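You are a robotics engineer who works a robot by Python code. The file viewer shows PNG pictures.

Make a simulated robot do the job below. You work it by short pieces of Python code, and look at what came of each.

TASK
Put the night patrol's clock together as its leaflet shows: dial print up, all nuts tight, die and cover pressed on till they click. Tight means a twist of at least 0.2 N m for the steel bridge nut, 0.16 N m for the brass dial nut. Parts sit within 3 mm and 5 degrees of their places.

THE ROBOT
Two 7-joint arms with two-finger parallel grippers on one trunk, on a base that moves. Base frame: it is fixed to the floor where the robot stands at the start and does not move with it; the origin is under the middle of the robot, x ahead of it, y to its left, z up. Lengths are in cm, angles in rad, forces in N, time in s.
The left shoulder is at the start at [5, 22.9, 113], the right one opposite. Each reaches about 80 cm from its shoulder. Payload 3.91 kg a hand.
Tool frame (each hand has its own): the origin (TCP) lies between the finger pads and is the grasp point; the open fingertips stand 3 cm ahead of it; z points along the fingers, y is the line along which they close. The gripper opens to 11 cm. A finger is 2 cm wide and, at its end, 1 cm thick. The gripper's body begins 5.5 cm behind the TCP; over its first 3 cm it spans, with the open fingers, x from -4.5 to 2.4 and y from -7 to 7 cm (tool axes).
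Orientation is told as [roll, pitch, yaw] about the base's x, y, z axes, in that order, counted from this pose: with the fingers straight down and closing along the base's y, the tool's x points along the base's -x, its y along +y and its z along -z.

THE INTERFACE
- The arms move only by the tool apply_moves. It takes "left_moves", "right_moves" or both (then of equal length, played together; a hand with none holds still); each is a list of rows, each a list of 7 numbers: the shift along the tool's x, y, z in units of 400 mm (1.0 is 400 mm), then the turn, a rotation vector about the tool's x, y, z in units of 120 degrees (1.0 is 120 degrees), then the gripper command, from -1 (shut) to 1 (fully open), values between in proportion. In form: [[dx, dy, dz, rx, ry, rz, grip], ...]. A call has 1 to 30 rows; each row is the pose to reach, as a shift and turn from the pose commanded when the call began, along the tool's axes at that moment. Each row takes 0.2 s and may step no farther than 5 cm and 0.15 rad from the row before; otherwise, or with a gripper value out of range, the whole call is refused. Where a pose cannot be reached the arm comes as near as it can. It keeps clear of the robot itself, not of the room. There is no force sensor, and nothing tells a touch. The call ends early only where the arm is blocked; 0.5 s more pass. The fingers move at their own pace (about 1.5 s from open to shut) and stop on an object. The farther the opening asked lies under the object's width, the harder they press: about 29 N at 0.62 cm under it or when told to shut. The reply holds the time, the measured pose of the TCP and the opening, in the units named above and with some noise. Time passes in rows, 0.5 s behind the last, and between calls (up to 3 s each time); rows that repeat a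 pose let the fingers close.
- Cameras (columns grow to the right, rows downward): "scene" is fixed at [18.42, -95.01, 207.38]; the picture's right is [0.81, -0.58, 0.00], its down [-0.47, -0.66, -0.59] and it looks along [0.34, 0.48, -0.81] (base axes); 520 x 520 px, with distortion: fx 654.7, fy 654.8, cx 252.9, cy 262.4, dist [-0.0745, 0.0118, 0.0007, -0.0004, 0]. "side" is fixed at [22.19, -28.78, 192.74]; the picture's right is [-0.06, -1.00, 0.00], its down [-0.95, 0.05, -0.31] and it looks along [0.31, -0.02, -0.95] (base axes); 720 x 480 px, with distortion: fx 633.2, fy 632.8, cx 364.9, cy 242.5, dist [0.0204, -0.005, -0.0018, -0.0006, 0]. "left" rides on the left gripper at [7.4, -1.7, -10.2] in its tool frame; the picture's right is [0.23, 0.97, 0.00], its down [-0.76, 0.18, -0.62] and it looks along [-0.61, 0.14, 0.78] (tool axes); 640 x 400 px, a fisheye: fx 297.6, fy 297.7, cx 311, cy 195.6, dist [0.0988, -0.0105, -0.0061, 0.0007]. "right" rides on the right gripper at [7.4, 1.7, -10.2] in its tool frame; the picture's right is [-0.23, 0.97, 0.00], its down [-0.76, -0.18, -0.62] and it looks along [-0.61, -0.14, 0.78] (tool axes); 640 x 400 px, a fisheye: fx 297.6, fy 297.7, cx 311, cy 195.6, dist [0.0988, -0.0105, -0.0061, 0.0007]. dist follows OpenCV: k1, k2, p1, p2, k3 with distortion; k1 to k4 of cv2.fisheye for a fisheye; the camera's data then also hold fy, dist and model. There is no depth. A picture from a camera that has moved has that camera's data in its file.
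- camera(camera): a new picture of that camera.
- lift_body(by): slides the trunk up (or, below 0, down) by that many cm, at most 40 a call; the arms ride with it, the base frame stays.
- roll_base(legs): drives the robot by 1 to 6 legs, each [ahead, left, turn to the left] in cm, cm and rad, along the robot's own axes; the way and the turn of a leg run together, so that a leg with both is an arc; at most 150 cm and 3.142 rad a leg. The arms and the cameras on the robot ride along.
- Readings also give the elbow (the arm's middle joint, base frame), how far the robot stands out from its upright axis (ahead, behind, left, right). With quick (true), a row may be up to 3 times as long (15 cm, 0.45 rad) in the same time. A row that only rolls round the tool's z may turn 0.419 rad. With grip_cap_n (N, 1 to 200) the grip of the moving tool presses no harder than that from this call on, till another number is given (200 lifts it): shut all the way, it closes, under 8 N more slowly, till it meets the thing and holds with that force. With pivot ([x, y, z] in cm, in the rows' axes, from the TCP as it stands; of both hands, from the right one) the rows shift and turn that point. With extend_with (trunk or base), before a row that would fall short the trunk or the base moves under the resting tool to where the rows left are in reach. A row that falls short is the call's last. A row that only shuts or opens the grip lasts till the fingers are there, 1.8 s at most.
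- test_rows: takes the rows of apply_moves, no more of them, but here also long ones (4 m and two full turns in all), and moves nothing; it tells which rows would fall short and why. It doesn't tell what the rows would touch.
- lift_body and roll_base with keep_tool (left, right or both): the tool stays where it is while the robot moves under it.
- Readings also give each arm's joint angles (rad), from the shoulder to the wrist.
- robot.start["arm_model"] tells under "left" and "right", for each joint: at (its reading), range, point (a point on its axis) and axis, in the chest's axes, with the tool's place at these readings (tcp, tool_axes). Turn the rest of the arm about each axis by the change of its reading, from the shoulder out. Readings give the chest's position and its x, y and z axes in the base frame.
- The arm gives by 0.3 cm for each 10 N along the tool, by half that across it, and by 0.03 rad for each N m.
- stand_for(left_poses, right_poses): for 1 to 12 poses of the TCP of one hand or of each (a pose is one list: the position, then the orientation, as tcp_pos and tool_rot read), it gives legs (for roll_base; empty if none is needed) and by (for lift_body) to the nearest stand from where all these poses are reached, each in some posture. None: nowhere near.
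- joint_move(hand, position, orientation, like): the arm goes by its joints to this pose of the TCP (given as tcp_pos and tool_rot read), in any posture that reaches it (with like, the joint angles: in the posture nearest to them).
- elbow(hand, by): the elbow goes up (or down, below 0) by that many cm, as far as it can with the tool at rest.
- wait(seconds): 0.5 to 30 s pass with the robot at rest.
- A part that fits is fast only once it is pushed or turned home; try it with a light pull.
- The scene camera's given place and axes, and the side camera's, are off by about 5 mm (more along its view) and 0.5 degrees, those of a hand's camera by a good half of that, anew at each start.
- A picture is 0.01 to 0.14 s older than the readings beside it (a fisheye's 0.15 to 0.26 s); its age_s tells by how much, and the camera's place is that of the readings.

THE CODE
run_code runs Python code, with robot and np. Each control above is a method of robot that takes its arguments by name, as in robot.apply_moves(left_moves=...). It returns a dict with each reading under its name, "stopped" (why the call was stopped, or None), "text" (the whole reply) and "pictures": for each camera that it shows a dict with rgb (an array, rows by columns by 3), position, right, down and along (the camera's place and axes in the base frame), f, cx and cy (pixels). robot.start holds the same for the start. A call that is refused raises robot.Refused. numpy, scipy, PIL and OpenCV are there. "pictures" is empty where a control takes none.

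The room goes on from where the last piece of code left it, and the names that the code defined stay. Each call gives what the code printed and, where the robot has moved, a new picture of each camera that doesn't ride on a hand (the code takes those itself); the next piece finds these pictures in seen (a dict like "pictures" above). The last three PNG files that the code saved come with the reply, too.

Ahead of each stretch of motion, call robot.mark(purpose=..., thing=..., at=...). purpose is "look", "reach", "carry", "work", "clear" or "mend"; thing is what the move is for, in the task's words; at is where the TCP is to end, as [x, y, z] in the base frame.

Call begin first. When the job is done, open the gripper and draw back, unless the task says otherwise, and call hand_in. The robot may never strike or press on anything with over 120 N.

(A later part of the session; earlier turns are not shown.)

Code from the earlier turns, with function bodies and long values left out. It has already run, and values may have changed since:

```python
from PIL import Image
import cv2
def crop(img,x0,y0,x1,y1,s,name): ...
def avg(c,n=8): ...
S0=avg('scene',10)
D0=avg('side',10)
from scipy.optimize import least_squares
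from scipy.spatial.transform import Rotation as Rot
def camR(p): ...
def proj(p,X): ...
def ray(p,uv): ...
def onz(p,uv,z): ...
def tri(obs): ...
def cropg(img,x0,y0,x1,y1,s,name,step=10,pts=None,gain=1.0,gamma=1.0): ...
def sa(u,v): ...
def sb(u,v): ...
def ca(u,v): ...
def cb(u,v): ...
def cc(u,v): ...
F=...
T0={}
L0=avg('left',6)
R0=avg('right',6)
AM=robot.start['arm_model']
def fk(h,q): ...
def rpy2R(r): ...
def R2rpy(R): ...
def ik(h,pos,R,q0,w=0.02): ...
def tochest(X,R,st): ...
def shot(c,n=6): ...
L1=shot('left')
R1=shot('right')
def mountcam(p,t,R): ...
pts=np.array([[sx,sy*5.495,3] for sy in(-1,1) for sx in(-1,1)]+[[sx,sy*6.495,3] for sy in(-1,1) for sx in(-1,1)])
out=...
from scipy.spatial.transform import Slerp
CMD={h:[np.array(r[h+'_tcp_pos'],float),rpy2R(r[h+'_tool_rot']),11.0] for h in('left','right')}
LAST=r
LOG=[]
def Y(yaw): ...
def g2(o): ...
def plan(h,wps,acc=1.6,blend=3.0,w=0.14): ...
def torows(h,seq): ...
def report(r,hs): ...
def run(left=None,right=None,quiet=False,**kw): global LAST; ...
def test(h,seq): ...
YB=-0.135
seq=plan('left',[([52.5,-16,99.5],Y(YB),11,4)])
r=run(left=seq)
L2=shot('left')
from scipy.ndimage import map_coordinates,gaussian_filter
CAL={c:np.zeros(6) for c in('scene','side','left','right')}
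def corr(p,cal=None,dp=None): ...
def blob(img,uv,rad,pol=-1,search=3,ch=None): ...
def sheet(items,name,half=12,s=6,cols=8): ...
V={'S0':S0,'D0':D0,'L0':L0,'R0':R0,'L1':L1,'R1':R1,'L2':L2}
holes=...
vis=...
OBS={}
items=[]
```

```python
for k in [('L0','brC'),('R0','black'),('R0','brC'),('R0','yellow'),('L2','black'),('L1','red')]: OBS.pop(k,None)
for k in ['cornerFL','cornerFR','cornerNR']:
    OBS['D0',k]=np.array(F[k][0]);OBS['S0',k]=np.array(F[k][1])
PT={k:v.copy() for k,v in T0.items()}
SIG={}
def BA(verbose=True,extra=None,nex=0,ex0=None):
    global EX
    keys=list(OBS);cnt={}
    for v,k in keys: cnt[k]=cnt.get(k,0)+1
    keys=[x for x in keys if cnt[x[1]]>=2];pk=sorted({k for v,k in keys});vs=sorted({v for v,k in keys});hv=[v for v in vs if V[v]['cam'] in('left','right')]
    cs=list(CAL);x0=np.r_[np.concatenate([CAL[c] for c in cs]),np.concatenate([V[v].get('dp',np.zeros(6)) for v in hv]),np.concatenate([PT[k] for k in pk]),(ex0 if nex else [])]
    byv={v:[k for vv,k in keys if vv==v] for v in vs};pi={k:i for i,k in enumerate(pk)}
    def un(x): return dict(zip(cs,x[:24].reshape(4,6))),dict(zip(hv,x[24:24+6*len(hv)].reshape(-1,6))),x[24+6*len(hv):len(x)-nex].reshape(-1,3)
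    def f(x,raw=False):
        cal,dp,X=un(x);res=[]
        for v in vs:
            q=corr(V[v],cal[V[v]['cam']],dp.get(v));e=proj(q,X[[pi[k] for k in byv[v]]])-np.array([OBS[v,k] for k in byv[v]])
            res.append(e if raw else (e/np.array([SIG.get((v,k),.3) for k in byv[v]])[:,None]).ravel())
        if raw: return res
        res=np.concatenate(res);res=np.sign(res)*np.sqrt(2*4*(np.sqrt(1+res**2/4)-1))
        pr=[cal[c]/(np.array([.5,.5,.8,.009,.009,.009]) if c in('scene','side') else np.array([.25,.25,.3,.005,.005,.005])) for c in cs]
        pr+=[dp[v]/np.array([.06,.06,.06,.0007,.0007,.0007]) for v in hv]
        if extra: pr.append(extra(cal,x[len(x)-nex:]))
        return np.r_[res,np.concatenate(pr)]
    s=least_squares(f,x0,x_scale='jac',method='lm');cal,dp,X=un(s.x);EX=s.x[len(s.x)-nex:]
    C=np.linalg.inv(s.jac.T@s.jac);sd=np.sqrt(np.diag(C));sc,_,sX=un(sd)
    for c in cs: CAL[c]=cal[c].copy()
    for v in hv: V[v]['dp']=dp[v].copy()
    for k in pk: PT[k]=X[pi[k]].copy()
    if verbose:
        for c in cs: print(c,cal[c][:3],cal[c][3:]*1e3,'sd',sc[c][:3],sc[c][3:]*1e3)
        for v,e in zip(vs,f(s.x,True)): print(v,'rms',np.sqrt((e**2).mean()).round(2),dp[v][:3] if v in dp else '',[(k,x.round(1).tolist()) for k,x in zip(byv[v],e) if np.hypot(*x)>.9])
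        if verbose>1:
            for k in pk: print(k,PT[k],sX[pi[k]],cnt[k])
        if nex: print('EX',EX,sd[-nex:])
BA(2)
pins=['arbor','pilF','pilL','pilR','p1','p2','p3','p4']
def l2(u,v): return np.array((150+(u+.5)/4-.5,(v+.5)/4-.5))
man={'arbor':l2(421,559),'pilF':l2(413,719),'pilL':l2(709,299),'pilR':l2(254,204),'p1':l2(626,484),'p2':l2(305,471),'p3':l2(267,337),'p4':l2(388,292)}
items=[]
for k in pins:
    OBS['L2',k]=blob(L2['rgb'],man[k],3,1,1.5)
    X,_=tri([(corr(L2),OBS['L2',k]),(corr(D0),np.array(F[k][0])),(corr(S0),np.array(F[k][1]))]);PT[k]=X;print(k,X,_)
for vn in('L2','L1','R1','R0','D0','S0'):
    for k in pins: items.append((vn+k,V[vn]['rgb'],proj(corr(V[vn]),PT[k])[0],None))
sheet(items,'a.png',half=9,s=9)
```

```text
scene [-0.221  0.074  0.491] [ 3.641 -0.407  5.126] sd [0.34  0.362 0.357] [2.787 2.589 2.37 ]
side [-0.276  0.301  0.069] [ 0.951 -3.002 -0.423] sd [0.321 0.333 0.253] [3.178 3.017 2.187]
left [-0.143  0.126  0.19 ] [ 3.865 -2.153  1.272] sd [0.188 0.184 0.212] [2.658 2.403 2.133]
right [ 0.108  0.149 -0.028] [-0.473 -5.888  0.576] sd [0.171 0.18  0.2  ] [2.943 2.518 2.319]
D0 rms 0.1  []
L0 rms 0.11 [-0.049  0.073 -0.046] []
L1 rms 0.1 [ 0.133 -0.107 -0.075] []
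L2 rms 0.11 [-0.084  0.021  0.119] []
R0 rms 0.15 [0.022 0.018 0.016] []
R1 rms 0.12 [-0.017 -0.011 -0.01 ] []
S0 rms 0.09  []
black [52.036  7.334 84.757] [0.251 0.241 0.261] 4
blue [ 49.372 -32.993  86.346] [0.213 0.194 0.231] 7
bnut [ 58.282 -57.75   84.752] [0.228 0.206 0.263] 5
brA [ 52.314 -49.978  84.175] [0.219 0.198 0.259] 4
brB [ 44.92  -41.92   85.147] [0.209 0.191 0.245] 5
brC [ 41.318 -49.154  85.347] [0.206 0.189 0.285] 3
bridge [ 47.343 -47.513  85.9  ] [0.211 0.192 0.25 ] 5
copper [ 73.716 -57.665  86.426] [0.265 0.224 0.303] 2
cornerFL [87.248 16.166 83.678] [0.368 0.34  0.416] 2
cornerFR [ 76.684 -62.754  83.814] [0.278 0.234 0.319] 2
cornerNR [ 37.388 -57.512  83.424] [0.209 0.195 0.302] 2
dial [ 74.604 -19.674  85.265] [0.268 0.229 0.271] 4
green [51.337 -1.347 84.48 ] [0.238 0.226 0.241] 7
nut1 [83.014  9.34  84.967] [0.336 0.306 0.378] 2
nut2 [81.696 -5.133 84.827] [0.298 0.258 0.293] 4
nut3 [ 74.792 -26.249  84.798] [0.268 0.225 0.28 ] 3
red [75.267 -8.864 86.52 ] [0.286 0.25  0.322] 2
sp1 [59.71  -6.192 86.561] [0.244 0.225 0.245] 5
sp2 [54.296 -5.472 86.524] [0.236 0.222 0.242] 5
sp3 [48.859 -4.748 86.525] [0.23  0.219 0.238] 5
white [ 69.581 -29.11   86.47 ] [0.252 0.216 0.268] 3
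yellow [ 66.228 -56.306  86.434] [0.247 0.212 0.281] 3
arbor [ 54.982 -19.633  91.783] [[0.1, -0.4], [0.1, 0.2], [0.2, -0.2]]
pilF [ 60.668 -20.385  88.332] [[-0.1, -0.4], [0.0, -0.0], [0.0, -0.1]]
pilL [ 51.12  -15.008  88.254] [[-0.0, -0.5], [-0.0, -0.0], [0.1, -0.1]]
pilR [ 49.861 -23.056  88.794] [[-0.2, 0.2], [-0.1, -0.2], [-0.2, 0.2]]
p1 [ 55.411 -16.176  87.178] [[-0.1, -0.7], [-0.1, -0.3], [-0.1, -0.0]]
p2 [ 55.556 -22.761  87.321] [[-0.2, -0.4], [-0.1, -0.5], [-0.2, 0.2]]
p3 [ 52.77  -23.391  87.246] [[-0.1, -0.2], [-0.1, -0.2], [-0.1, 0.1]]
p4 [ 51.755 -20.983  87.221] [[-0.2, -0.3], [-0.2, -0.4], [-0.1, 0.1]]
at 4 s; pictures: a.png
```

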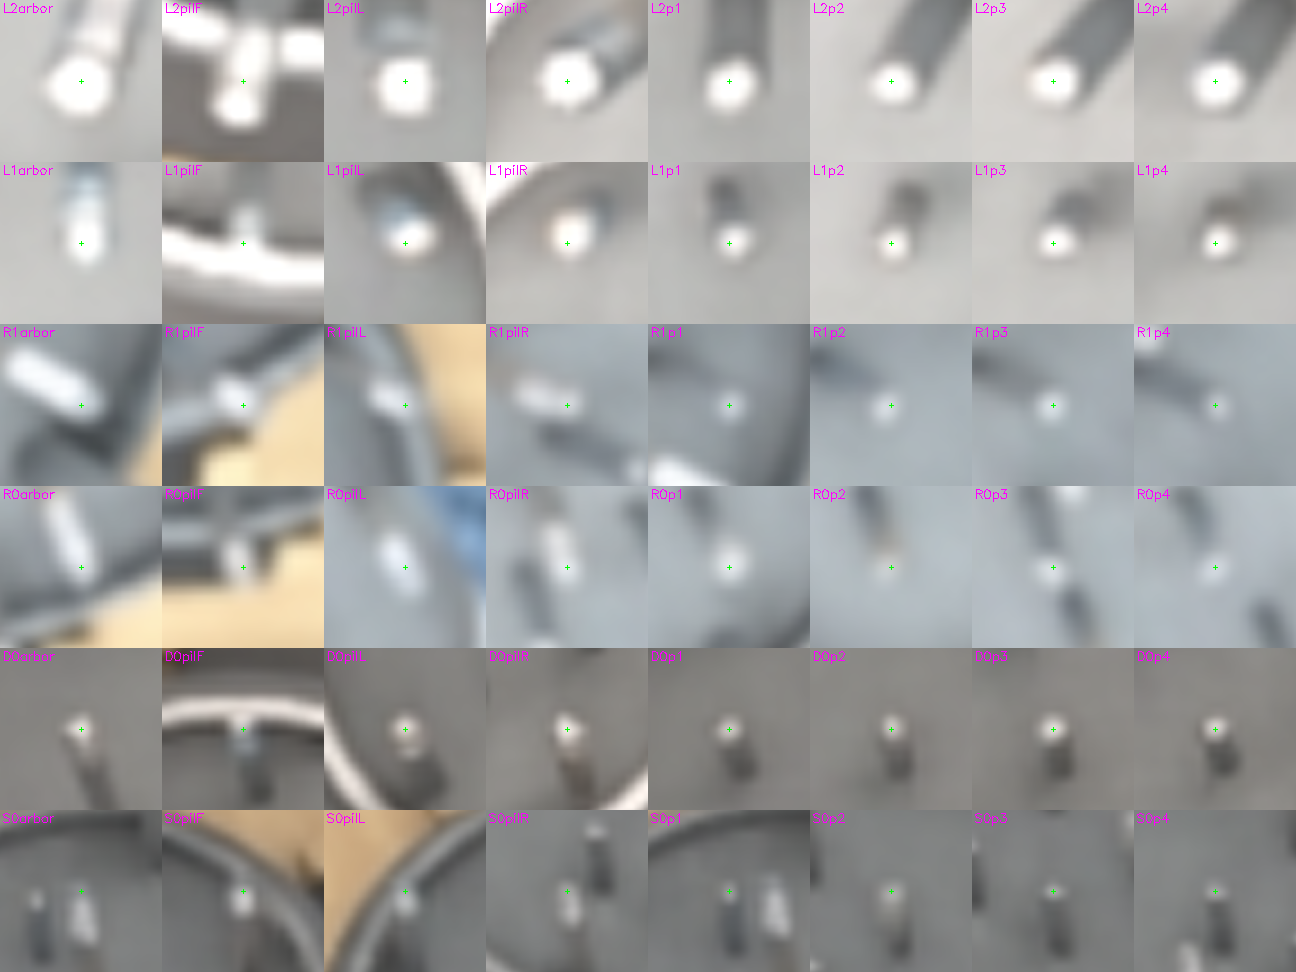

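```python
for k in ['p1','p2','p3','p4']:
    for vn in('L1','R1','R0','D0'):
        c=blob(V[vn]['rgb'],proj(corr(V[vn]),PT[k])[0],1.7,1,1.2);OBS[vn,k]=c;SIG[vn,k]=.4
BA(0)
def circ(C,r,n=90,tilt=(0,0),ang=None):
    a=np.linspace(0,2*np.pi,n,endpoint=False) if ang is None else np.radians(ang)
    L=np.c_[r*np.cos(a),r*np.sin(a),0*a]
    return np.array(C)+Rot.from_rotvec([tilt[0],tilt[1],0]).apply(L)
def edges(p,C,r,pol,ch=(1/3,1/3,1/3),rng=3,ang=None,tilt=(0,0),minc=4,sm=.5):
    """pol=+1: value rises going outward"""
    q=corr(p);g=p['rgb'].astype(np.float32)@np.array(ch,np.float32);g=gaussian_filter(g,sm) if sm else g
    ang=np.arange(0,360,4.) if ang is None else np.array(ang,float)
    A=proj(q,circ(C,r,tilt=tilt,ang=ang));B=proj(q,circ(C,r,tilt=tilt,ang=ang+.5));O=proj(q,circ(C,r*1.01,tilt=tilt,ang=ang))
    t=B-A;n=np.c_[t[:,1],-t[:,0]];n/=np.linalg.norm(n,axis=1)[:,None];n*=np.sign(((O-A)*n).sum(1))[:,None]
    s=np.arange(-rng,rng+.01,.1);U=A[:,None,:]+s[None,:,None]*n[:,None,:]
    v=map_coordinates(g,[U[...,1],U[...,0]],order=3,mode='nearest');d=np.gradient(v,.1,axis=1);d=d*pol if pol else abs(d)
    i=d.argmax(1);ok=(i>1)&(i<len(s)-2)&(d.max(1)>minc)&(A[:,0]>2)&(A[:,1]>2)&(A[:,0]<g.shape[1]-3)&(A[:,1]<g.shape[0]-3)
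    return U[np.arange(len(i)),i][ok]
def cres(p,E,C,r,tilt=(0,0),q=None):
    q=corr(p) if q is None else q;Rm=Rot.from_rotvec([tilt[0],tilt[1],0]).as_matrix();n=Rm[:,2];d=ray(q,E)
    X=q['position']+d*(((np.array(C)-q['position'])@n)/(d@n))[:,None]-C
    Xc=X/np.linalg.norm(X,axis=1)[:,None]*r
    tt=np.cross(n,Xc);A=proj(q,C+Xc);t=proj(q,C+Xc+.01*tt)-A;nn=np.c_[t[:,1],-t[:,0]];nn/=np.linalg.norm(nn,axis=1)[:,None]
    return ((E-A)*nn).sum(1)
def fitc(views,C,r,pol,free='xyzr',tilt=(0,0),rngs=(4,2.5,1.5),angs=None,**kw):
    x=np.r_[C,r,tilt].astype(float);m=[i for i,c in enumerate('xyzrab') if c in free]
    for rng in rngs:
        E=[edges(p,x[:3],x[3],pol,rng=rng,tilt=x[4:],ang=None if angs is None else angs[i],**kw) for i,p in enumerate(views)]
        def f(y):
            z=x.copy();z[m]=y;return np.concatenate([cres(p,e,z[:3],z[3],z[4:]) for p,e in zip(views,E) if len(e)])
        s=least_squares(f,x[m],loss='cauchy',f_scale=.3);x[m]=s.x
    return x,np.median(abs(s.fun)).round(2),[len(e) for e in E],E
vs=[L2,L1,R1,D0]
for nm,r0,pol in(('rim out',7.3,-1),('rim in',6.8,1)):
    x,e,n,E=fitc(vs,[54.98,-19.63,85.3],r0,pol);print(nm,x,e,n)
x,e,n,E=fitc([L2,L1,R1,D0,S0],[54.98,-19.63,84.4],8.3,1,ch=(1,0,-1));print('plate',x,e,n)
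print('ring',onz(corr(D0),[sa(236,490),sa(693,460),sa(490,271),sa(440,688),sa(260,490),sa(668,460)],84.3))
red=(1,-1,0)
xo,e,n,Eo=fitc([L1,D0,S0,R1,L0],[68.2,4.6,84.2],8.3,-1,free='xyzrab',ch=red,rngs=(5,3,2,1.5));print('ring out',xo,e,n)
xi,e,n,Ei=fitc([L1,D0,S0,R1,L0],xo[:3],7.5,1,free='xyzrab',ch=red,tilt=xo[4:]);print('ring in',xi,e,n)
```

```text
rim out [ 54.929 -19.63   85.555   7.505   0.      0.   ] 0.1 [79, 78, 65, 89]
rim in [ 54.924 -19.606  85.521   7.035   0.      0.   ] 0.1 [80, 86, 85, 88]
plate [ 54.937 -19.619  84.444   8.438   0.      0.   ] 0.27 [66, 65, 75, 82, 77]
ring [[68.06  13.935 84.3  ]
 [68.327 -2.66  84.3  ]
 [76.404  5.016 84.3  ]
 [59.976  6.23  84.3  ]
 [68.012 13.066 84.3  ]
 [68.378 -1.745 84.3  ]]
ring out [68.16   5.675 84.523  8.317  0.004  0.038] 0.1 [69, 90, 90, 74, 65]
ring in [68.149  5.663 84.52   7.501 -0.025  0.062] 0.1 [69, 90, 90, 81, 63]
at 4 s; pictures: none, as the robot has not moved
```

```python
gp=np.array([68.16+7.9*np.cos(np.radians(85)),5.67+7.9*np.sin(np.radians(85)),93.0])
Rg=Rot.from_rotvec([-0.01,0.05,0]).as_matrix()@Y(np.radians(-5))
seq=plan('left',[([60,-2,98],None,7,4.5),(gp,Rg,3.0,4.5)],blend=8)
test('left',seq)
robot.mark(purpose='reach',thing='red gasket ring',at=gp.tolist())
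r=run(left=seq)
L3=shot('left');V['L3']=L3
cropg(L3['rgb'],0,0,640,300,2,'b.png',step=40)
cropg(L3['rgb'],250,100,390,220,8,'a.png',step=10)
```

```text
test 11 every row is in reach
rows 11
left t=6.6 tcp=[68.76 13.39 92.97] rot=[-0.021, 0.051, -0.089] d=[-0.089 -0.15  -0.03 ] dR=[-0.006  0.003 -0.001] open=3.01 q=[1.599, 1.11, -1.641, 1.679, -1.518, 1.555, -2.524] chest=[18.57, -14.79, 113.0]
at 7 s; pictures: scene, side, b.png, a.png
```

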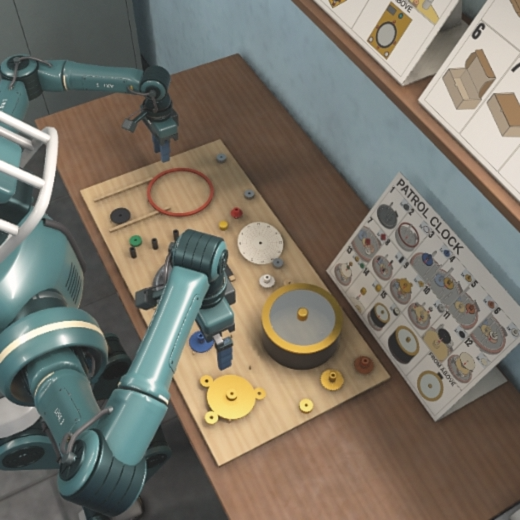

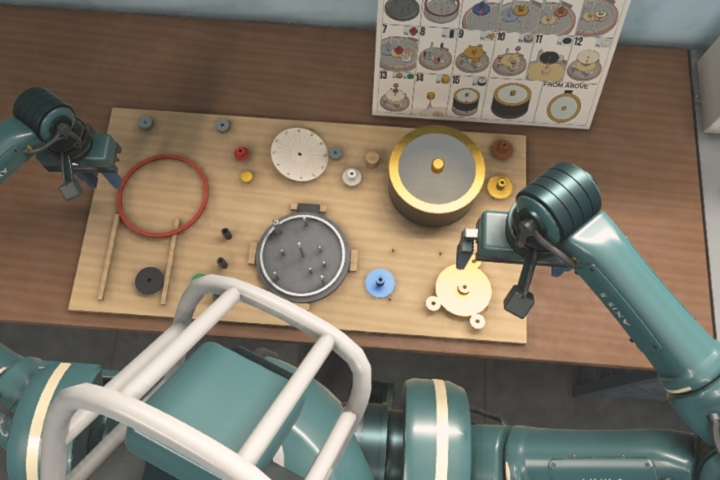

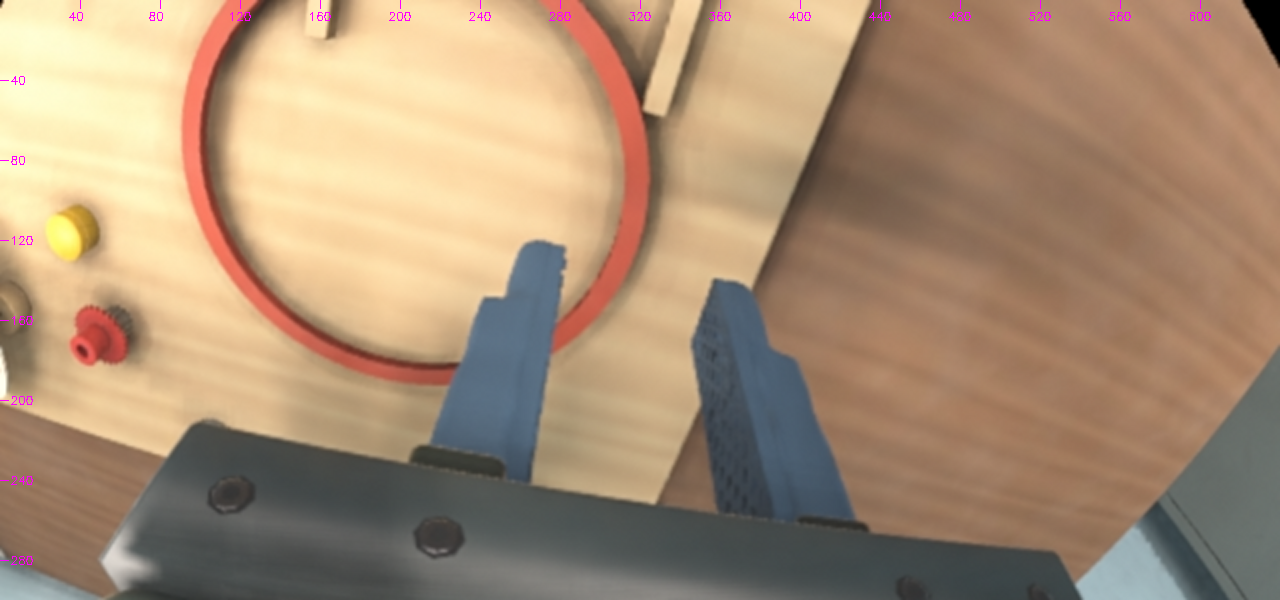

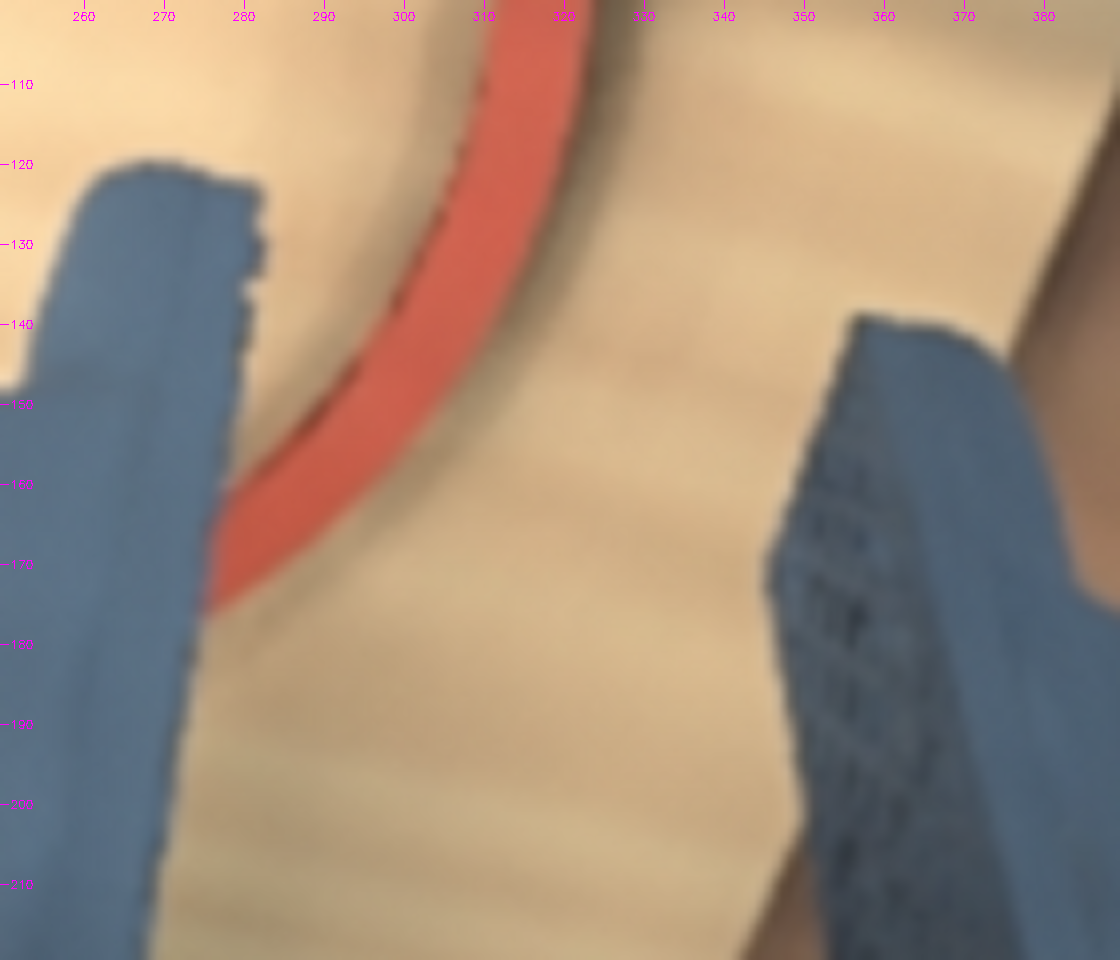

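```python
FO=[('left',10.99,1,-1,(202.8,109.0)),('left',10.99,-1,-1,(201.4,143.6)),('left',10.99,1,1,(425.7,155.4)),('left',10.99,-1,1,(411.1,184.3)),
('right',10.98,1,-1,(200.6,156.0)),('right',10.98,-1,-1,(214.4,184.3)),('right',10.98,1,1,(420.2,109.8)),('right',10.98,-1,1,(420.4,143.6)),
('left',3.01,1,-1,(282.4,122.8)),('left',3.01,1,1,(356.2,138.8)),('left',3.01,-1,1,(345.1,171.4))]
def nomR(s):
    z=np.array([-7.4,-1.72*s,0]);z/=np.linalg.norm(z);al=z*np.sin(np.radians(38.55))+np.array([0,0,np.cos(np.radians(38.55))])
    rt=np.array([z[1],-z[0],0]);return np.array([rt,np.cross(al,rt),al])
print(nomR(-1),nomR(1))
MOUNT={'left':mountcam(L0,[7.4,-1.72,-10.2],nomR(-1)),'right':mountcam(R0,[7.4,1.72,-10.2],nomR(1))}
for m in MOUNT.values(): m.pop('dp',None)
def fing(cal,ex):
    res=[(proj(corr(MOUNT[h],cal[h]),[sx*ex[0],sy*(o/2+ex[1]),ex[2]])[0]-uv)/.6 for h,o,sx,sy,uv in FO]
    return np.r_[np.concatenate(res),(ex[2]-3)/.15]
c=blob(L3['rgb'],(42.5,174),3.5,-1,2,ch=(1,0,0));OBS['L3','red']=c;print(c,proj(corr(L3),PT['red']))
def ba(v=1):
    BA(v,extra=fing,nex=3,ex0=FEX[0]);FEX[0]=EX.copy()
FEX=[np.array([1,.3,3.])]
ba(1);print((fing(CAL,FEX[0])*.6).round(1))
def ringfit(views,x0,free,rngs=(5,3,2),angs=None,cams=None):
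    """x=[cx,cy,ztop,a,b,ro,ri,h]; silhouette of a flat ring"""
    x=np.array(x0,float);ang=np.arange(0,360,3.)
    for rng in rngs:
        S=[]
        for vi,p in enumerate(views):
            Rm=Rot.from_rotvec([x[3],x[4],0]).as_matrix();cl=Rm.T@(corr(p)['position']-x[:3]);u=np.c_[np.cos(np.radians(ang)),np.sin(np.radians(ang))]
            for outer in(1,0):
                rr=x[5] if outer else x[6];face=(u@cl[:2]-rr)*(1 if outer else -1)>0
                for f_ in(0,1):
                    a=ang[face==f_]
                    if len(a)==0: continue
                    E=edges(p,x[:3]-Rm[:,2]*x[7]*f_,rr,-1 if outer else 1,ch=(1,-1.3,0),rng=rng,ang=a,tilt=x[3:5],minc=8)
                    if len(E): S.append((p,E,outer,f_))
        def f(y):
            z=x.copy();z[free]=y;n=Rot.from_rotvec([z[3],z[4],0]).apply([0,0,1.])
            return np.concatenate([cres(p,E,z[:3]-n*z[7]*f_,z[5] if o else z[6],z[3:5]) for p,E,o,f_ in S])
        s=least_squares(f,x[free],loss='cauchy',f_scale=.3);x[free]=s.x
    return x,np.median(abs(s.fun)).round(2),len(s.fun)
print(ringfit([L1,D0,S0,R1,L0,L2],[68.16,5.67,84.7,-.01,.05,8.3,7.55,.4],list(range(8))))
print(ringfit([L3],[68.16,5.67,84.7,-.01,.05,8.3,7.55,.4],[0,1,2,3,4,6,7]))
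for k in['cornerFL','cornerFR','cornerNR','p1','black','green','nut1']: print(k,PT[k])
```

```text
[[ 0.226  0.974  0.   ]
 [-0.762  0.177 -0.623]
 [-0.607  0.141  0.782]] [[-0.226  0.974  0.   ]
 [-0.762 -0.177 -0.623]
 [-0.607 -0.141  0.782]]
[ 40.624 174.904] [[ 39.81  174.399]]
scene [-0.361  0.073  0.329] [ 4.389 -0.692  3.685] sd [0.326 0.338 0.278] [2.373 2.242 1.896]
side [-0.281  0.436 -0.055] [ 1.156 -4.146 -1.652] sd [0.289 0.303 0.176] [2.776 2.599 1.385]
left [-0.26   0.042 -0.03 ] [ 3.649 -1.992 -0.042] sd [0.034 0.078 0.115] [2.151 1.949 1.313]
right [ 0.026  0.142 -0.28 ] [-1.313 -4.284 -0.197] sd [0.036 0.08  0.111] [2.079 1.769 1.332]
D0 rms 0.1  []
L0 rms 0.11 [-0.033  0.092 -0.034] []
L1 rms 0.12 [ 0.141 -0.12  -0.07 ] []
L2 rms 0.12 [-0.084  0.022  0.129] []
L3 rms 0.02 [-0.014 -0.006 -0.003] []
R0 rms 0.24 [0.028 0.04  0.003] []
R1 rms 0.12 [-0.028 -0.034 -0.021] []
S0 rms 0.09  []
EX [0.993 0.378 3.082] [0.012 0.026 0.119]
[-0.2 -0.4 -0.  -0.1  0.   0.2 -0.2  0.1 -0.4 -0.3  0.1 -0.1 -0.3  0.   0.5  0.5  0.3  0.5  0.2  0.2 -0.1 -0.7  0.3]
(array([67.971,  5.521, 84.808, -0.01 ,  0.05 ,  8.302,  7.517,  0.428]), np.float64(0.1), 1227)
(array([68.118,  5.461, 84.667, -0.012,  0.048,  8.3  ,  7.516,  0.434]), np.float64(0.11), 166)
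cornerFL [87.058 15.962 83.814]
cornerFR [ 76.406 -62.878  83.963]
cornerNR [ 37.143 -57.579  83.581]
p1 [ 55.211 -16.282  87.385]
black [51.867  7.192 84.914]
green [51.152 -1.48  84.645]
nut1 [82.822  9.152 85.102]
at 7 s; pictures: none, as the robot has not moved
```

```python
def toolpose(p):
    q=corr(p);m=corr(MOUNT[p['cam']]);R=camR(q).T@camR(m);return q['position']-R@m['position'],R
def tocmd(h,p,pos,R=None):
    """pose wanted in the frame of picture p (hand has not moved since) -> pose to command"""
    tp,Rt=toolpose(p);return CMD[h][0]+(np.array(pos)-tp),(CMD[h][1] if R is None else R@Rt.T@CMD[h][1])
def gripto(h,o,n=1,**kw):
    return run(**{h:[(CMD[h][0],CMD[h][1],o)]*n},**kw)
tp,Rt=toolpose(L3);print(tp,R2rpy(Rt),CMD['left'][0])
xr=np.array([68.118,5.461,84.667,-0.012,0.048]);Rr=Rot.from_rotvec([xr[3],xr[4],0]).as_matrix()
band=xr[:3]+Rr@np.array([7.91*np.cos(np.radians(85)),7.91*np.sin(np.radians(85)),-0.42])
Rg=Rr@Y(np.radians(-5));goal=band+Rr[:,2]*3.0
gp,Rc=tocmd('left',L3,goal,Rg);print(goal,gp)
robot.mark(purpose='reach',thing='red gasket ring',at=gp.tolist())
r=run(left=plan('left',[(gp+Rr[:,2]*2,Rc,2.4,3),(gp,Rc,2.0,1.2)]))
L4=shot('left');V['L4']=L4
x4=ringfit([L4],[68.1,5.5,84.7,-.012,.048,8.3,7.517,.43],[0,1,2,3,4]);print(x4)
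tp,Rt=toolpose(L4);Rr=Rot.from_rotvec([x4[0][3],x4[0][4],0]).as_matrix();print('ring centre top in tool',Rt.T@(x4[0][:3]-tp),Rt.T@Rr[:,2])
cropg(L4['rgb'],0,0,640,300,2,'b.png',step=40)
```

```text
[68.74  13.359 92.97 ] [-0.018  0.051 -0.088] [68.849 13.54  93.   ]
[68.928 13.371 87.116] [69.037 13.552 87.146]
rows 5
left t=9.0 tcp=[69.12 13.39 87.06] rot=[-0.011, 0.05, -0.086] d=[ 0.083 -0.162 -0.086] dR=[0.002 0.005 0.002] open=2.02 q=[1.484, 1.087, -1.674, 1.646, -1.585, 1.428, -2.531] chest=[18.56, -14.79, 113.0]
(array([63.048,  3.663, 84.672,  0.005,  0.042,  8.3  ,  7.517,  0.43 ]), np.float64(0.19), 124)
ring centre top in tool [  4.987 -10.279   2.826] [ 0.007 -0.014 -1.   ]
at 9 s; pictures: scene, side, b.png
```

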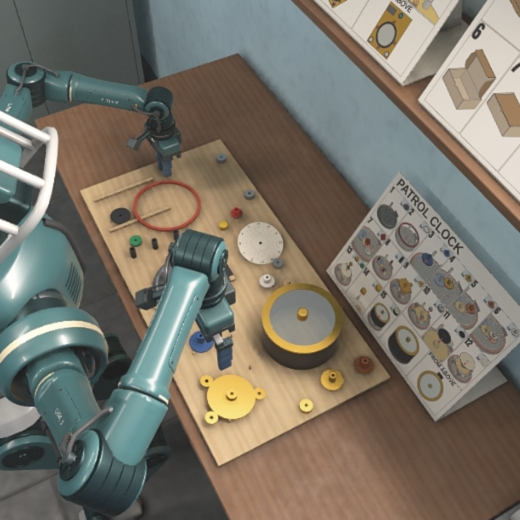

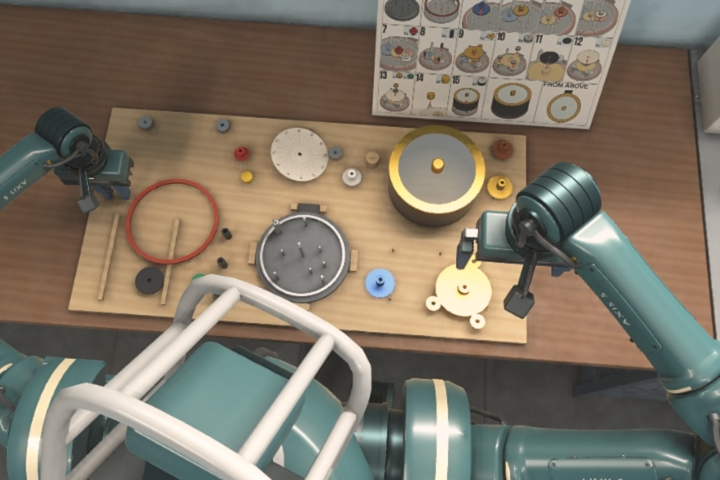

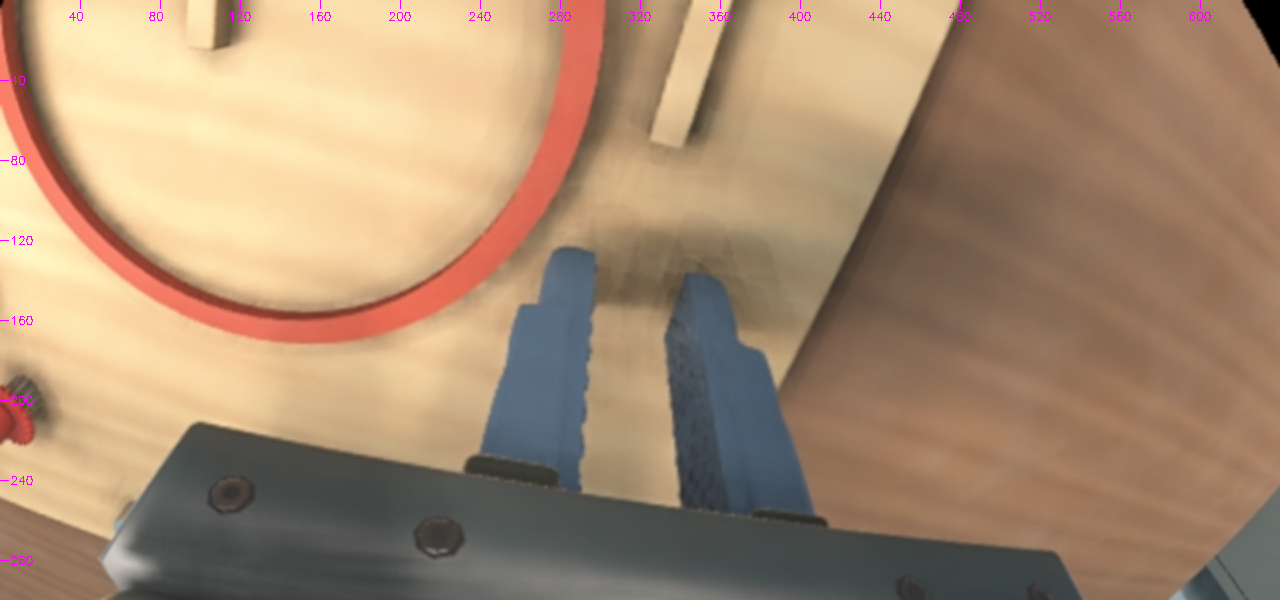

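```python
print(r['text'])
rr=robot.camera(camera='left');p=rr['pictures']['left'];print(rr['text'],{k:v for k,v in rr.items() if k!='pictures'},p['position'],p['age_s'],L4['sd'],L3['sd'])
a=cropg(p['rgb'],240,90,400,250,4,None,gamma=.8);b=cropg(L3['rgb'],240,90,400,250,4,None,gamma=.8)
Image.fromarray(np.hstack([b,a])).save('a.png')
S4=shot('scene');D4=shot('side')
a=cropg(S4['rgb'],90,120,230,260,5,None);b=cropg(D4['rgb'],90,150,250,310,4,None);b=np.vstack([b,np.zeros((60,640,3),np.uint8)])
Image.fromarray(np.hstack([a,b])).save('b.png')
cropg(L3['rgb'],270,0,380,110,8,'c.png')
```

```text
time_s: 9.0
left_tcp_pos: [69.12, 13.39, 87.06]
left_tool_rot: [-0.011, 0.05, -0.086]
left_opening: 2.02
left_joint angles: [1.484, 1.087, -1.674, 1.646, -1.585, 1.428, -2.531]
left_elbow: [45.78, 31.29, 111.39]
right_tcp_pos: [43.18, -48.4, 117.27]
right_tool_rot: [0.001, -0.001, -0.139]
right_opening: 10.98
right_joint angles: [-0.002, 2.107, 0.604, 2.087, -0.805, 1.742, -2.384]
right_elbow: [18.32, -63.96, 129.92]
left joints allow a turn about the tool's z of: [0.349, -5.411]
trunk travel left (down, up): [-35.0, 15.3]
robot x, y, heading: [18.61, -14.59, -0.135]
stands out: [51.9, 29.5, 55.7, 56.4]
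chest position: [18.56, -14.79, 113.0]
chest axes: [[0.9903, -0.1387, 0.0], [0.1387, 0.9903, 0.0], [0.0, 0.0, 1.0]]
taken {'stopped': None, 'text': 'taken', 'taken': ''} [62.04 12.51 97.69] 0.234 [0. 0. 0.] [0. 0. 0.]
at 9 s; pictures: a.png, b.png, c.png
```

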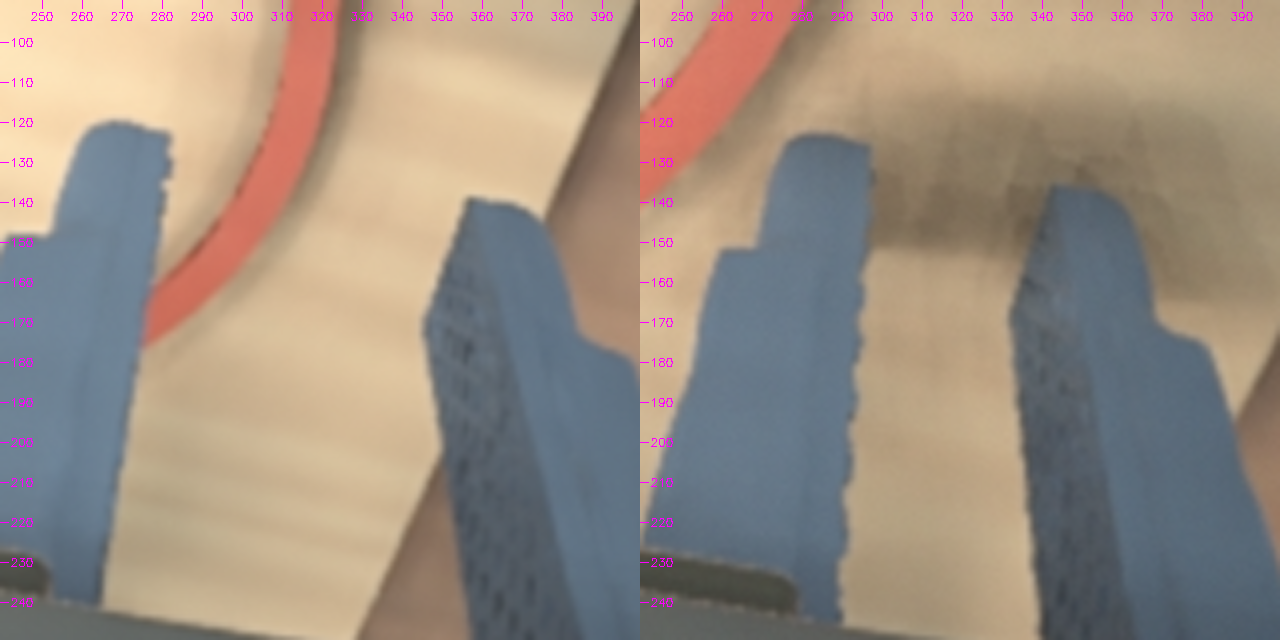

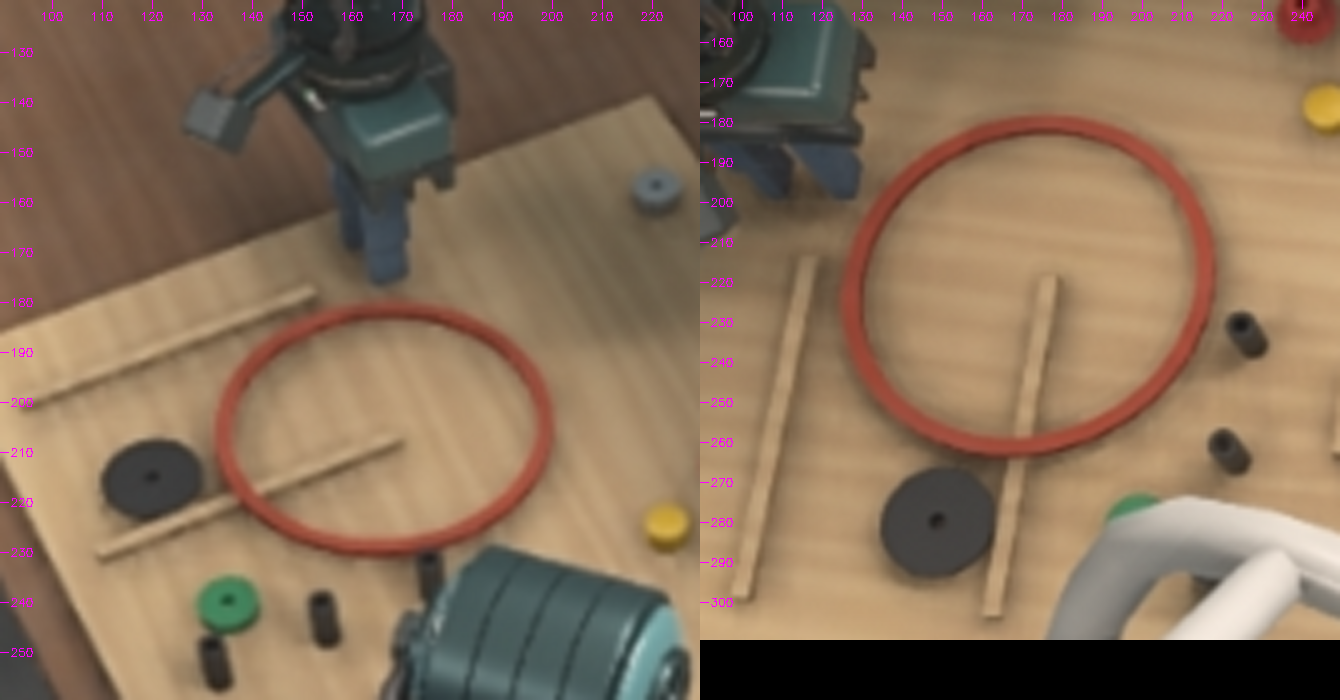

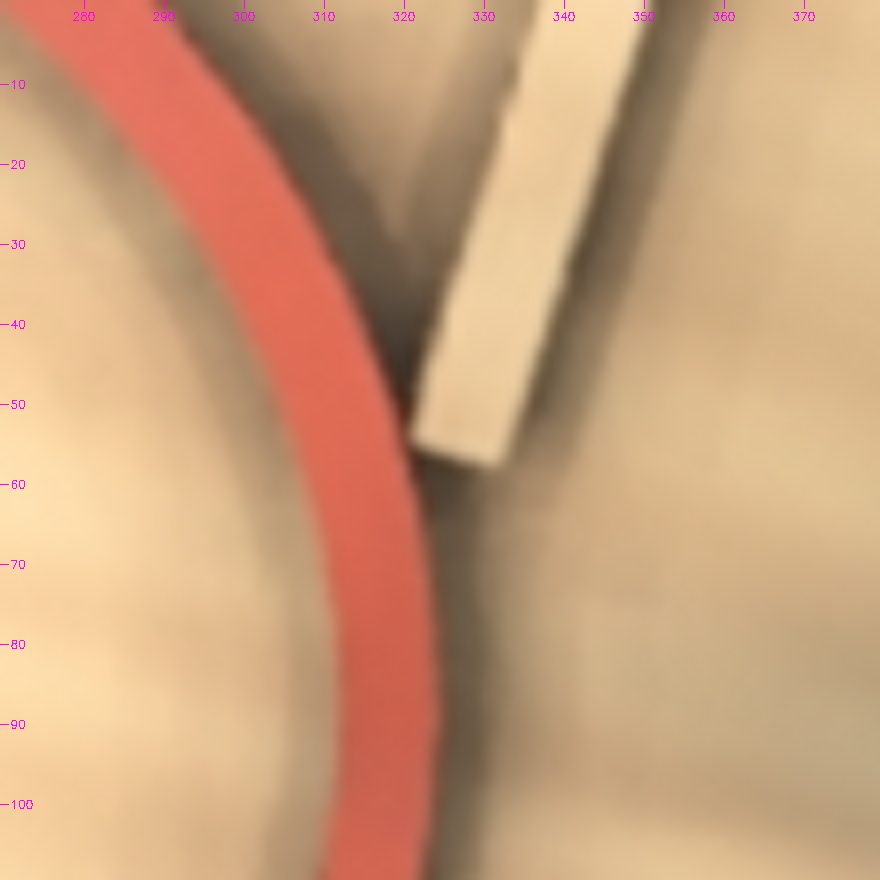

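```python
_plan=plan
def plan(h,wps,**kw):
    seq=_plan(h,wps,**kw)
    O=[CMD[h][2]]
    for w_ in wps: O.append(O[-1] if w_[2] is None else w_[2])
    # the opening changes in one step at the start of its segment
    out=[];k=0;ch=[(O[i],O[i+1]) for i in range(len(wps)) if abs(O[i]-O[i+1])>1e-6];cur=O[0]
    for p,R,o in seq:
        if k<len(ch) and abs(o-ch[k][0])>1e-6 and np.sign(o-ch[k][0])==np.sign(ch[k][1]-ch[k][0]): cur=ch[k][1];k+=1
        out.append((p,R,cur))
    out[-1]=(out[-1][0],out[-1][1],O[-1]);return out
print('rail end',onz(corr(L3),[[321,54],[332,58]],84.2),onz(corr(L4),[[325,70],[342,74]],84.2))
xa=ringfit([S4,D4],[63,3.7,84.8,.005,.042,8.3,7.517,.43],[0,1,2,3,4]);print(xa)
xr=ringfit([L4],np.r_[63.05,3.66,84.67,xa[0][3:5],8.3,7.517,.43],[0,1,2]);print(xr);xr=xr[0]
print(ringfit([L4],xr,[0,1,2,3,4]))
Rr=Rot.from_rotvec([xr[3],xr[4],0]).as_matrix();A=np.radians(69)
band=xr[:3]+Rr@np.array([7.91*np.cos(A),7.91*np.sin(A),-0.42])
Rg=Rr@Y(A-np.pi/2);goal=band+Rr[:,2]*3.0
gp,Rc=tocmd('left',L4,goal,Rg);print(goal,gp,toolpose(L4)[0])
seq=plan('left',[(CMD['left'][0]+[0,0,2.5],None,2.6,2),(gp+[0,0,2.5],Rc,None,2),(gp,Rc,None,1.0)],blend=1.0)
test('left',seq)
```

```text
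rail end [[64.772 13.142 84.2  ]
 [64.916 13.863 84.2  ]] [[64.868 13.286 84.2  ]
 [64.928 14.069 84.2  ]]
(array([62.885,  3.596, 84.829,  0.004,  0.05 ,  8.3  ,  7.517,  0.43 ]), np.float64(0.1), 480)
(array([63.084,  3.652, 84.679,  0.004,  0.05 ,  8.3  ,  7.517,  0.43 ]), np.float64(0.19), 125)
(array([63.071,  3.656, 84.634,  0.001,  0.041,  8.3  ,  7.517,  0.43 ]), np.float64(0.11), 125)
[66.046 11.028 87.14 ] [66.042 11.089 87.168] [69.041 13.492 87.118]
test 8 every row is in reach
at 9 s; pictures: scene, side
```

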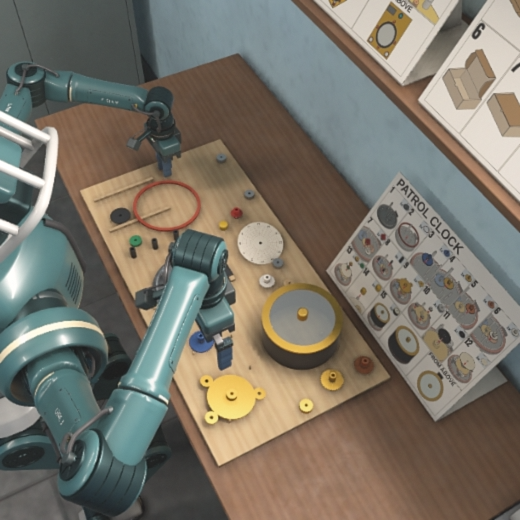

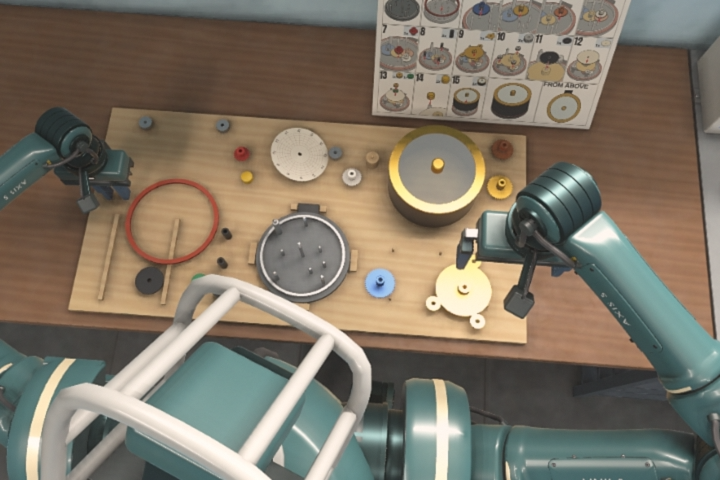

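```python
robot.mark(purpose='mend',thing='red gasket ring',at=gp.tolist())
r=run(left=seq)
L5=shot('left');V['L5']=L5
x5=ringfit([L5],xr,[0,1,2,3,4]);print(x5)
tp,Rt=toolpose(L5);Rr=Rot.from_rotvec([x5[0][3],x5[0][4],0]).as_matrix();print('ring centre top in tool',Rt.T@(x5[0][:3]-tp),Rt.T@Rr[:,2],tp)
cropg(L5['rgb'],0,0,640,300,2,'b.png',step=40)
cropg(L5['rgb'],260,100,390,200,8,'a.png')
```

```text
rows 8
left t=11.0 tcp=[66.17 11.15 87.14] rot=[-0.01, 0.045, -0.365] d=[ 0.128  0.061 -0.028] dR=[ 0.004 -0.     0.002] open=2.61 q=[1.494, 1.105, -1.698, 1.799, -1.62, 1.422, -2.669] chest=[18.49, -14.76, 113.2]
(array([63.224,  3.833, 84.376, -0.   ,  0.051,  8.3  ,  7.517,  0.43 ]), np.float64(0.19), 149)
ring centre top in tool [-0.075 -7.751  2.941] [-0.002  0.008 -1.   ] [66.053 11.084 87.234]
at 11 s; pictures: scene, side, b.png, a.png
```

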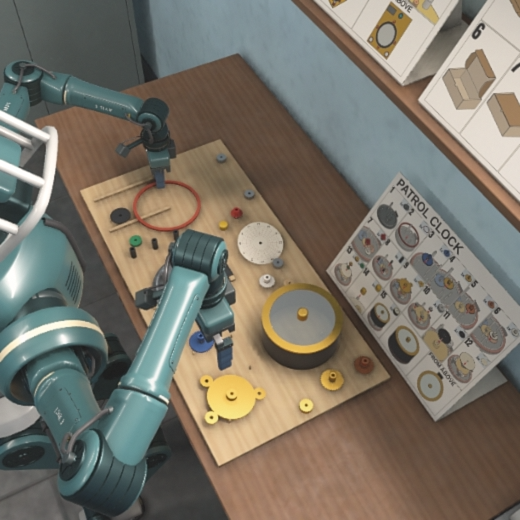

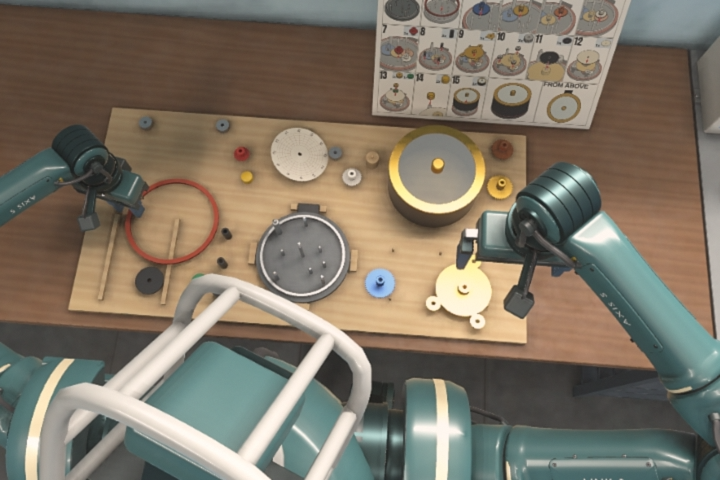

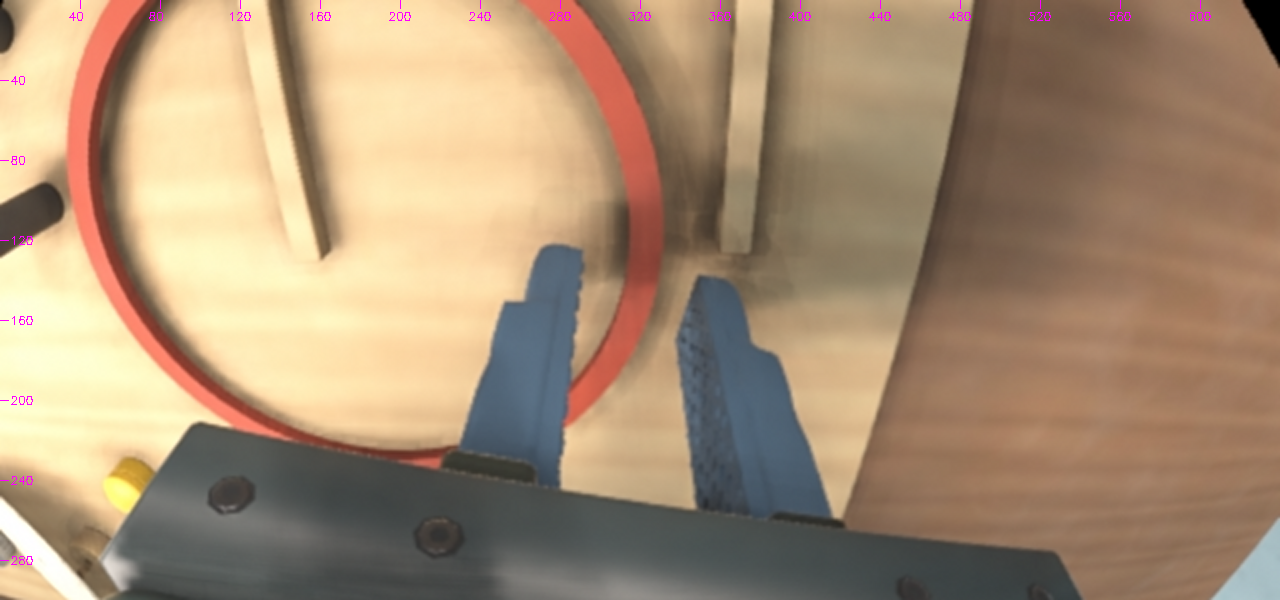

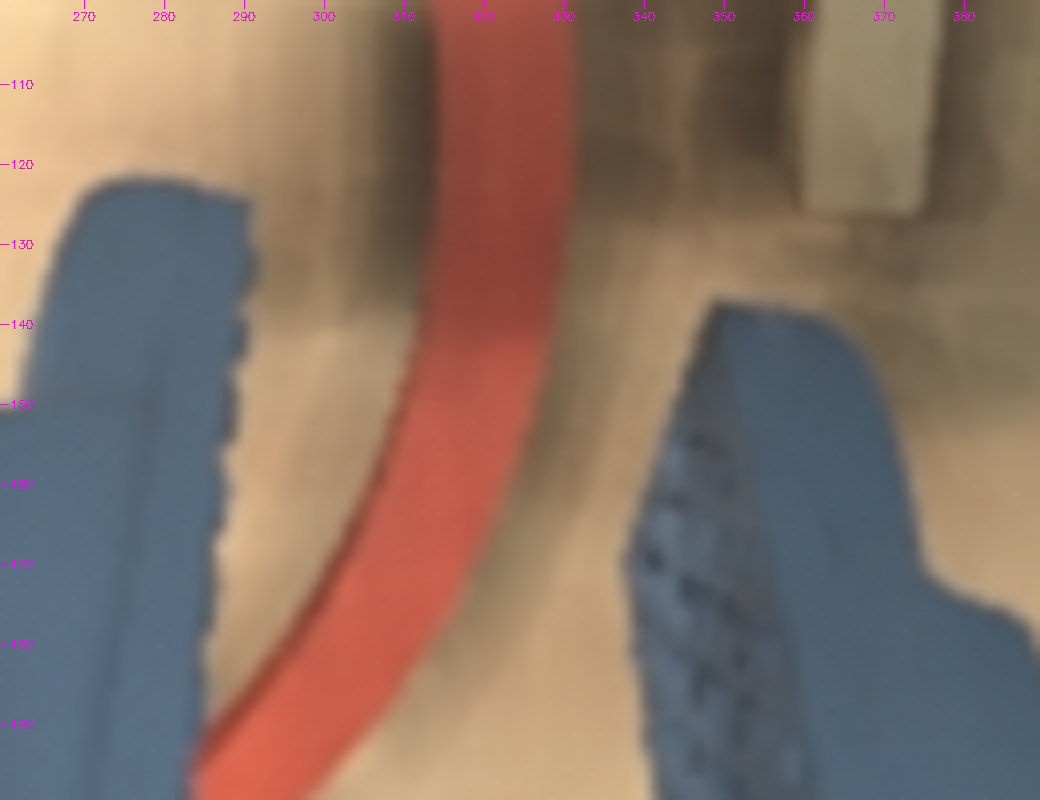

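```python
def fingerpts(pos,R,o,zt=3,th=1.0):
    return np.array([pos+R@np.array([sx,sy*(o/2+t),zt]) for sy in(-1,1) for sx in(-1,1) for t in(0,th)])
S5=shot('scene');D5=shot('side')
f4=fingerpts(np.array([69.08,13.42,87.09]),rpy2R([-.011,.05,-.086]),2.02)
f0=fingerpts(np.array([28.95,-29.88,117.3]),rpy2R([0,0,0]),10.98)
f1=fingerpts(np.array([43.12,-48.36,117.28]),rpy2R([.001,-.001,-.139]),10.98)
fl=fingerpts(np.array([35.25,-.03,114.3]),rpy2R([0,0,0]),10.98)
A_=[cropg(S4['rgb'],150,150,185,185,12,None,pts=proj(corr(S4),f4),gamma=.7),cropg(D4['rgb'],98,172,133,207,12,None,pts=proj(corr(D4),f4),gamma=.7),cropg(S0['rgb'],75,298,110,333,12,None,pts=proj(corr(S0),f0),gamma=.7)]
B_=[cropg(S4['rgb'],208,340,243,375,12,None,pts=proj(corr(S4),f1),gamma=.7),cropg(D4['rgb'],448,240,483,275,12,None,pts=proj(corr(D4),f1),gamma=.7),cropg(R0['rgb'],602,132,637,167,12,None,pts=proj(corr(R0),fl),gamma=.7)]
Image.fromarray(np.vstack([np.hstack(A_),np.hstack(B_)])).save('a.png')
FO=FO[:8]+[('left',2.02,1,-1,(297.3,125.8)),('left',2.02,1,1,(342.3,135.5)),('left',2.61,1,-1,(290.7,124.6)),('left',2.61,1,1,(348.6,136.7)),('left',2.61,-1,1,(337.2,168.5))]
def ff(x):
    return np.concatenate([(proj(corr(MOUNT[h],np.r_[x[0:3] if h=='left' else x[3:6],CAL[h][3:]]),[x[9]+sx*x[6],sy*(o*x[10]/2+x[7]),x[8]])[0]-uv)/.5 for h,o,sx,sy,uv in FO]+[x[:6]/.25])
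for fix in([10],[8]):
    x=np.r_[np.zeros(6),1,0,3,0,1];m=[i for i in range(11) if i not in fix]
    def g(y): z=x.copy();z[m]=y;return ff(z)
    s=least_squares(g,x[m]);x[m]=s.x;print(x,s.cost)
```

```text
[-0.158 -0.05   0.114 -0.06   0.032 -0.128  0.94   0.087  2.606  0.376  1.   ] 4.93092546883946
[-0.212 -0.07   0.123 -0.013  0.014 -0.126  0.968  0.09   3.     0.169  1.029] 5.089421993707886
at 11 s; pictures: a.png
```

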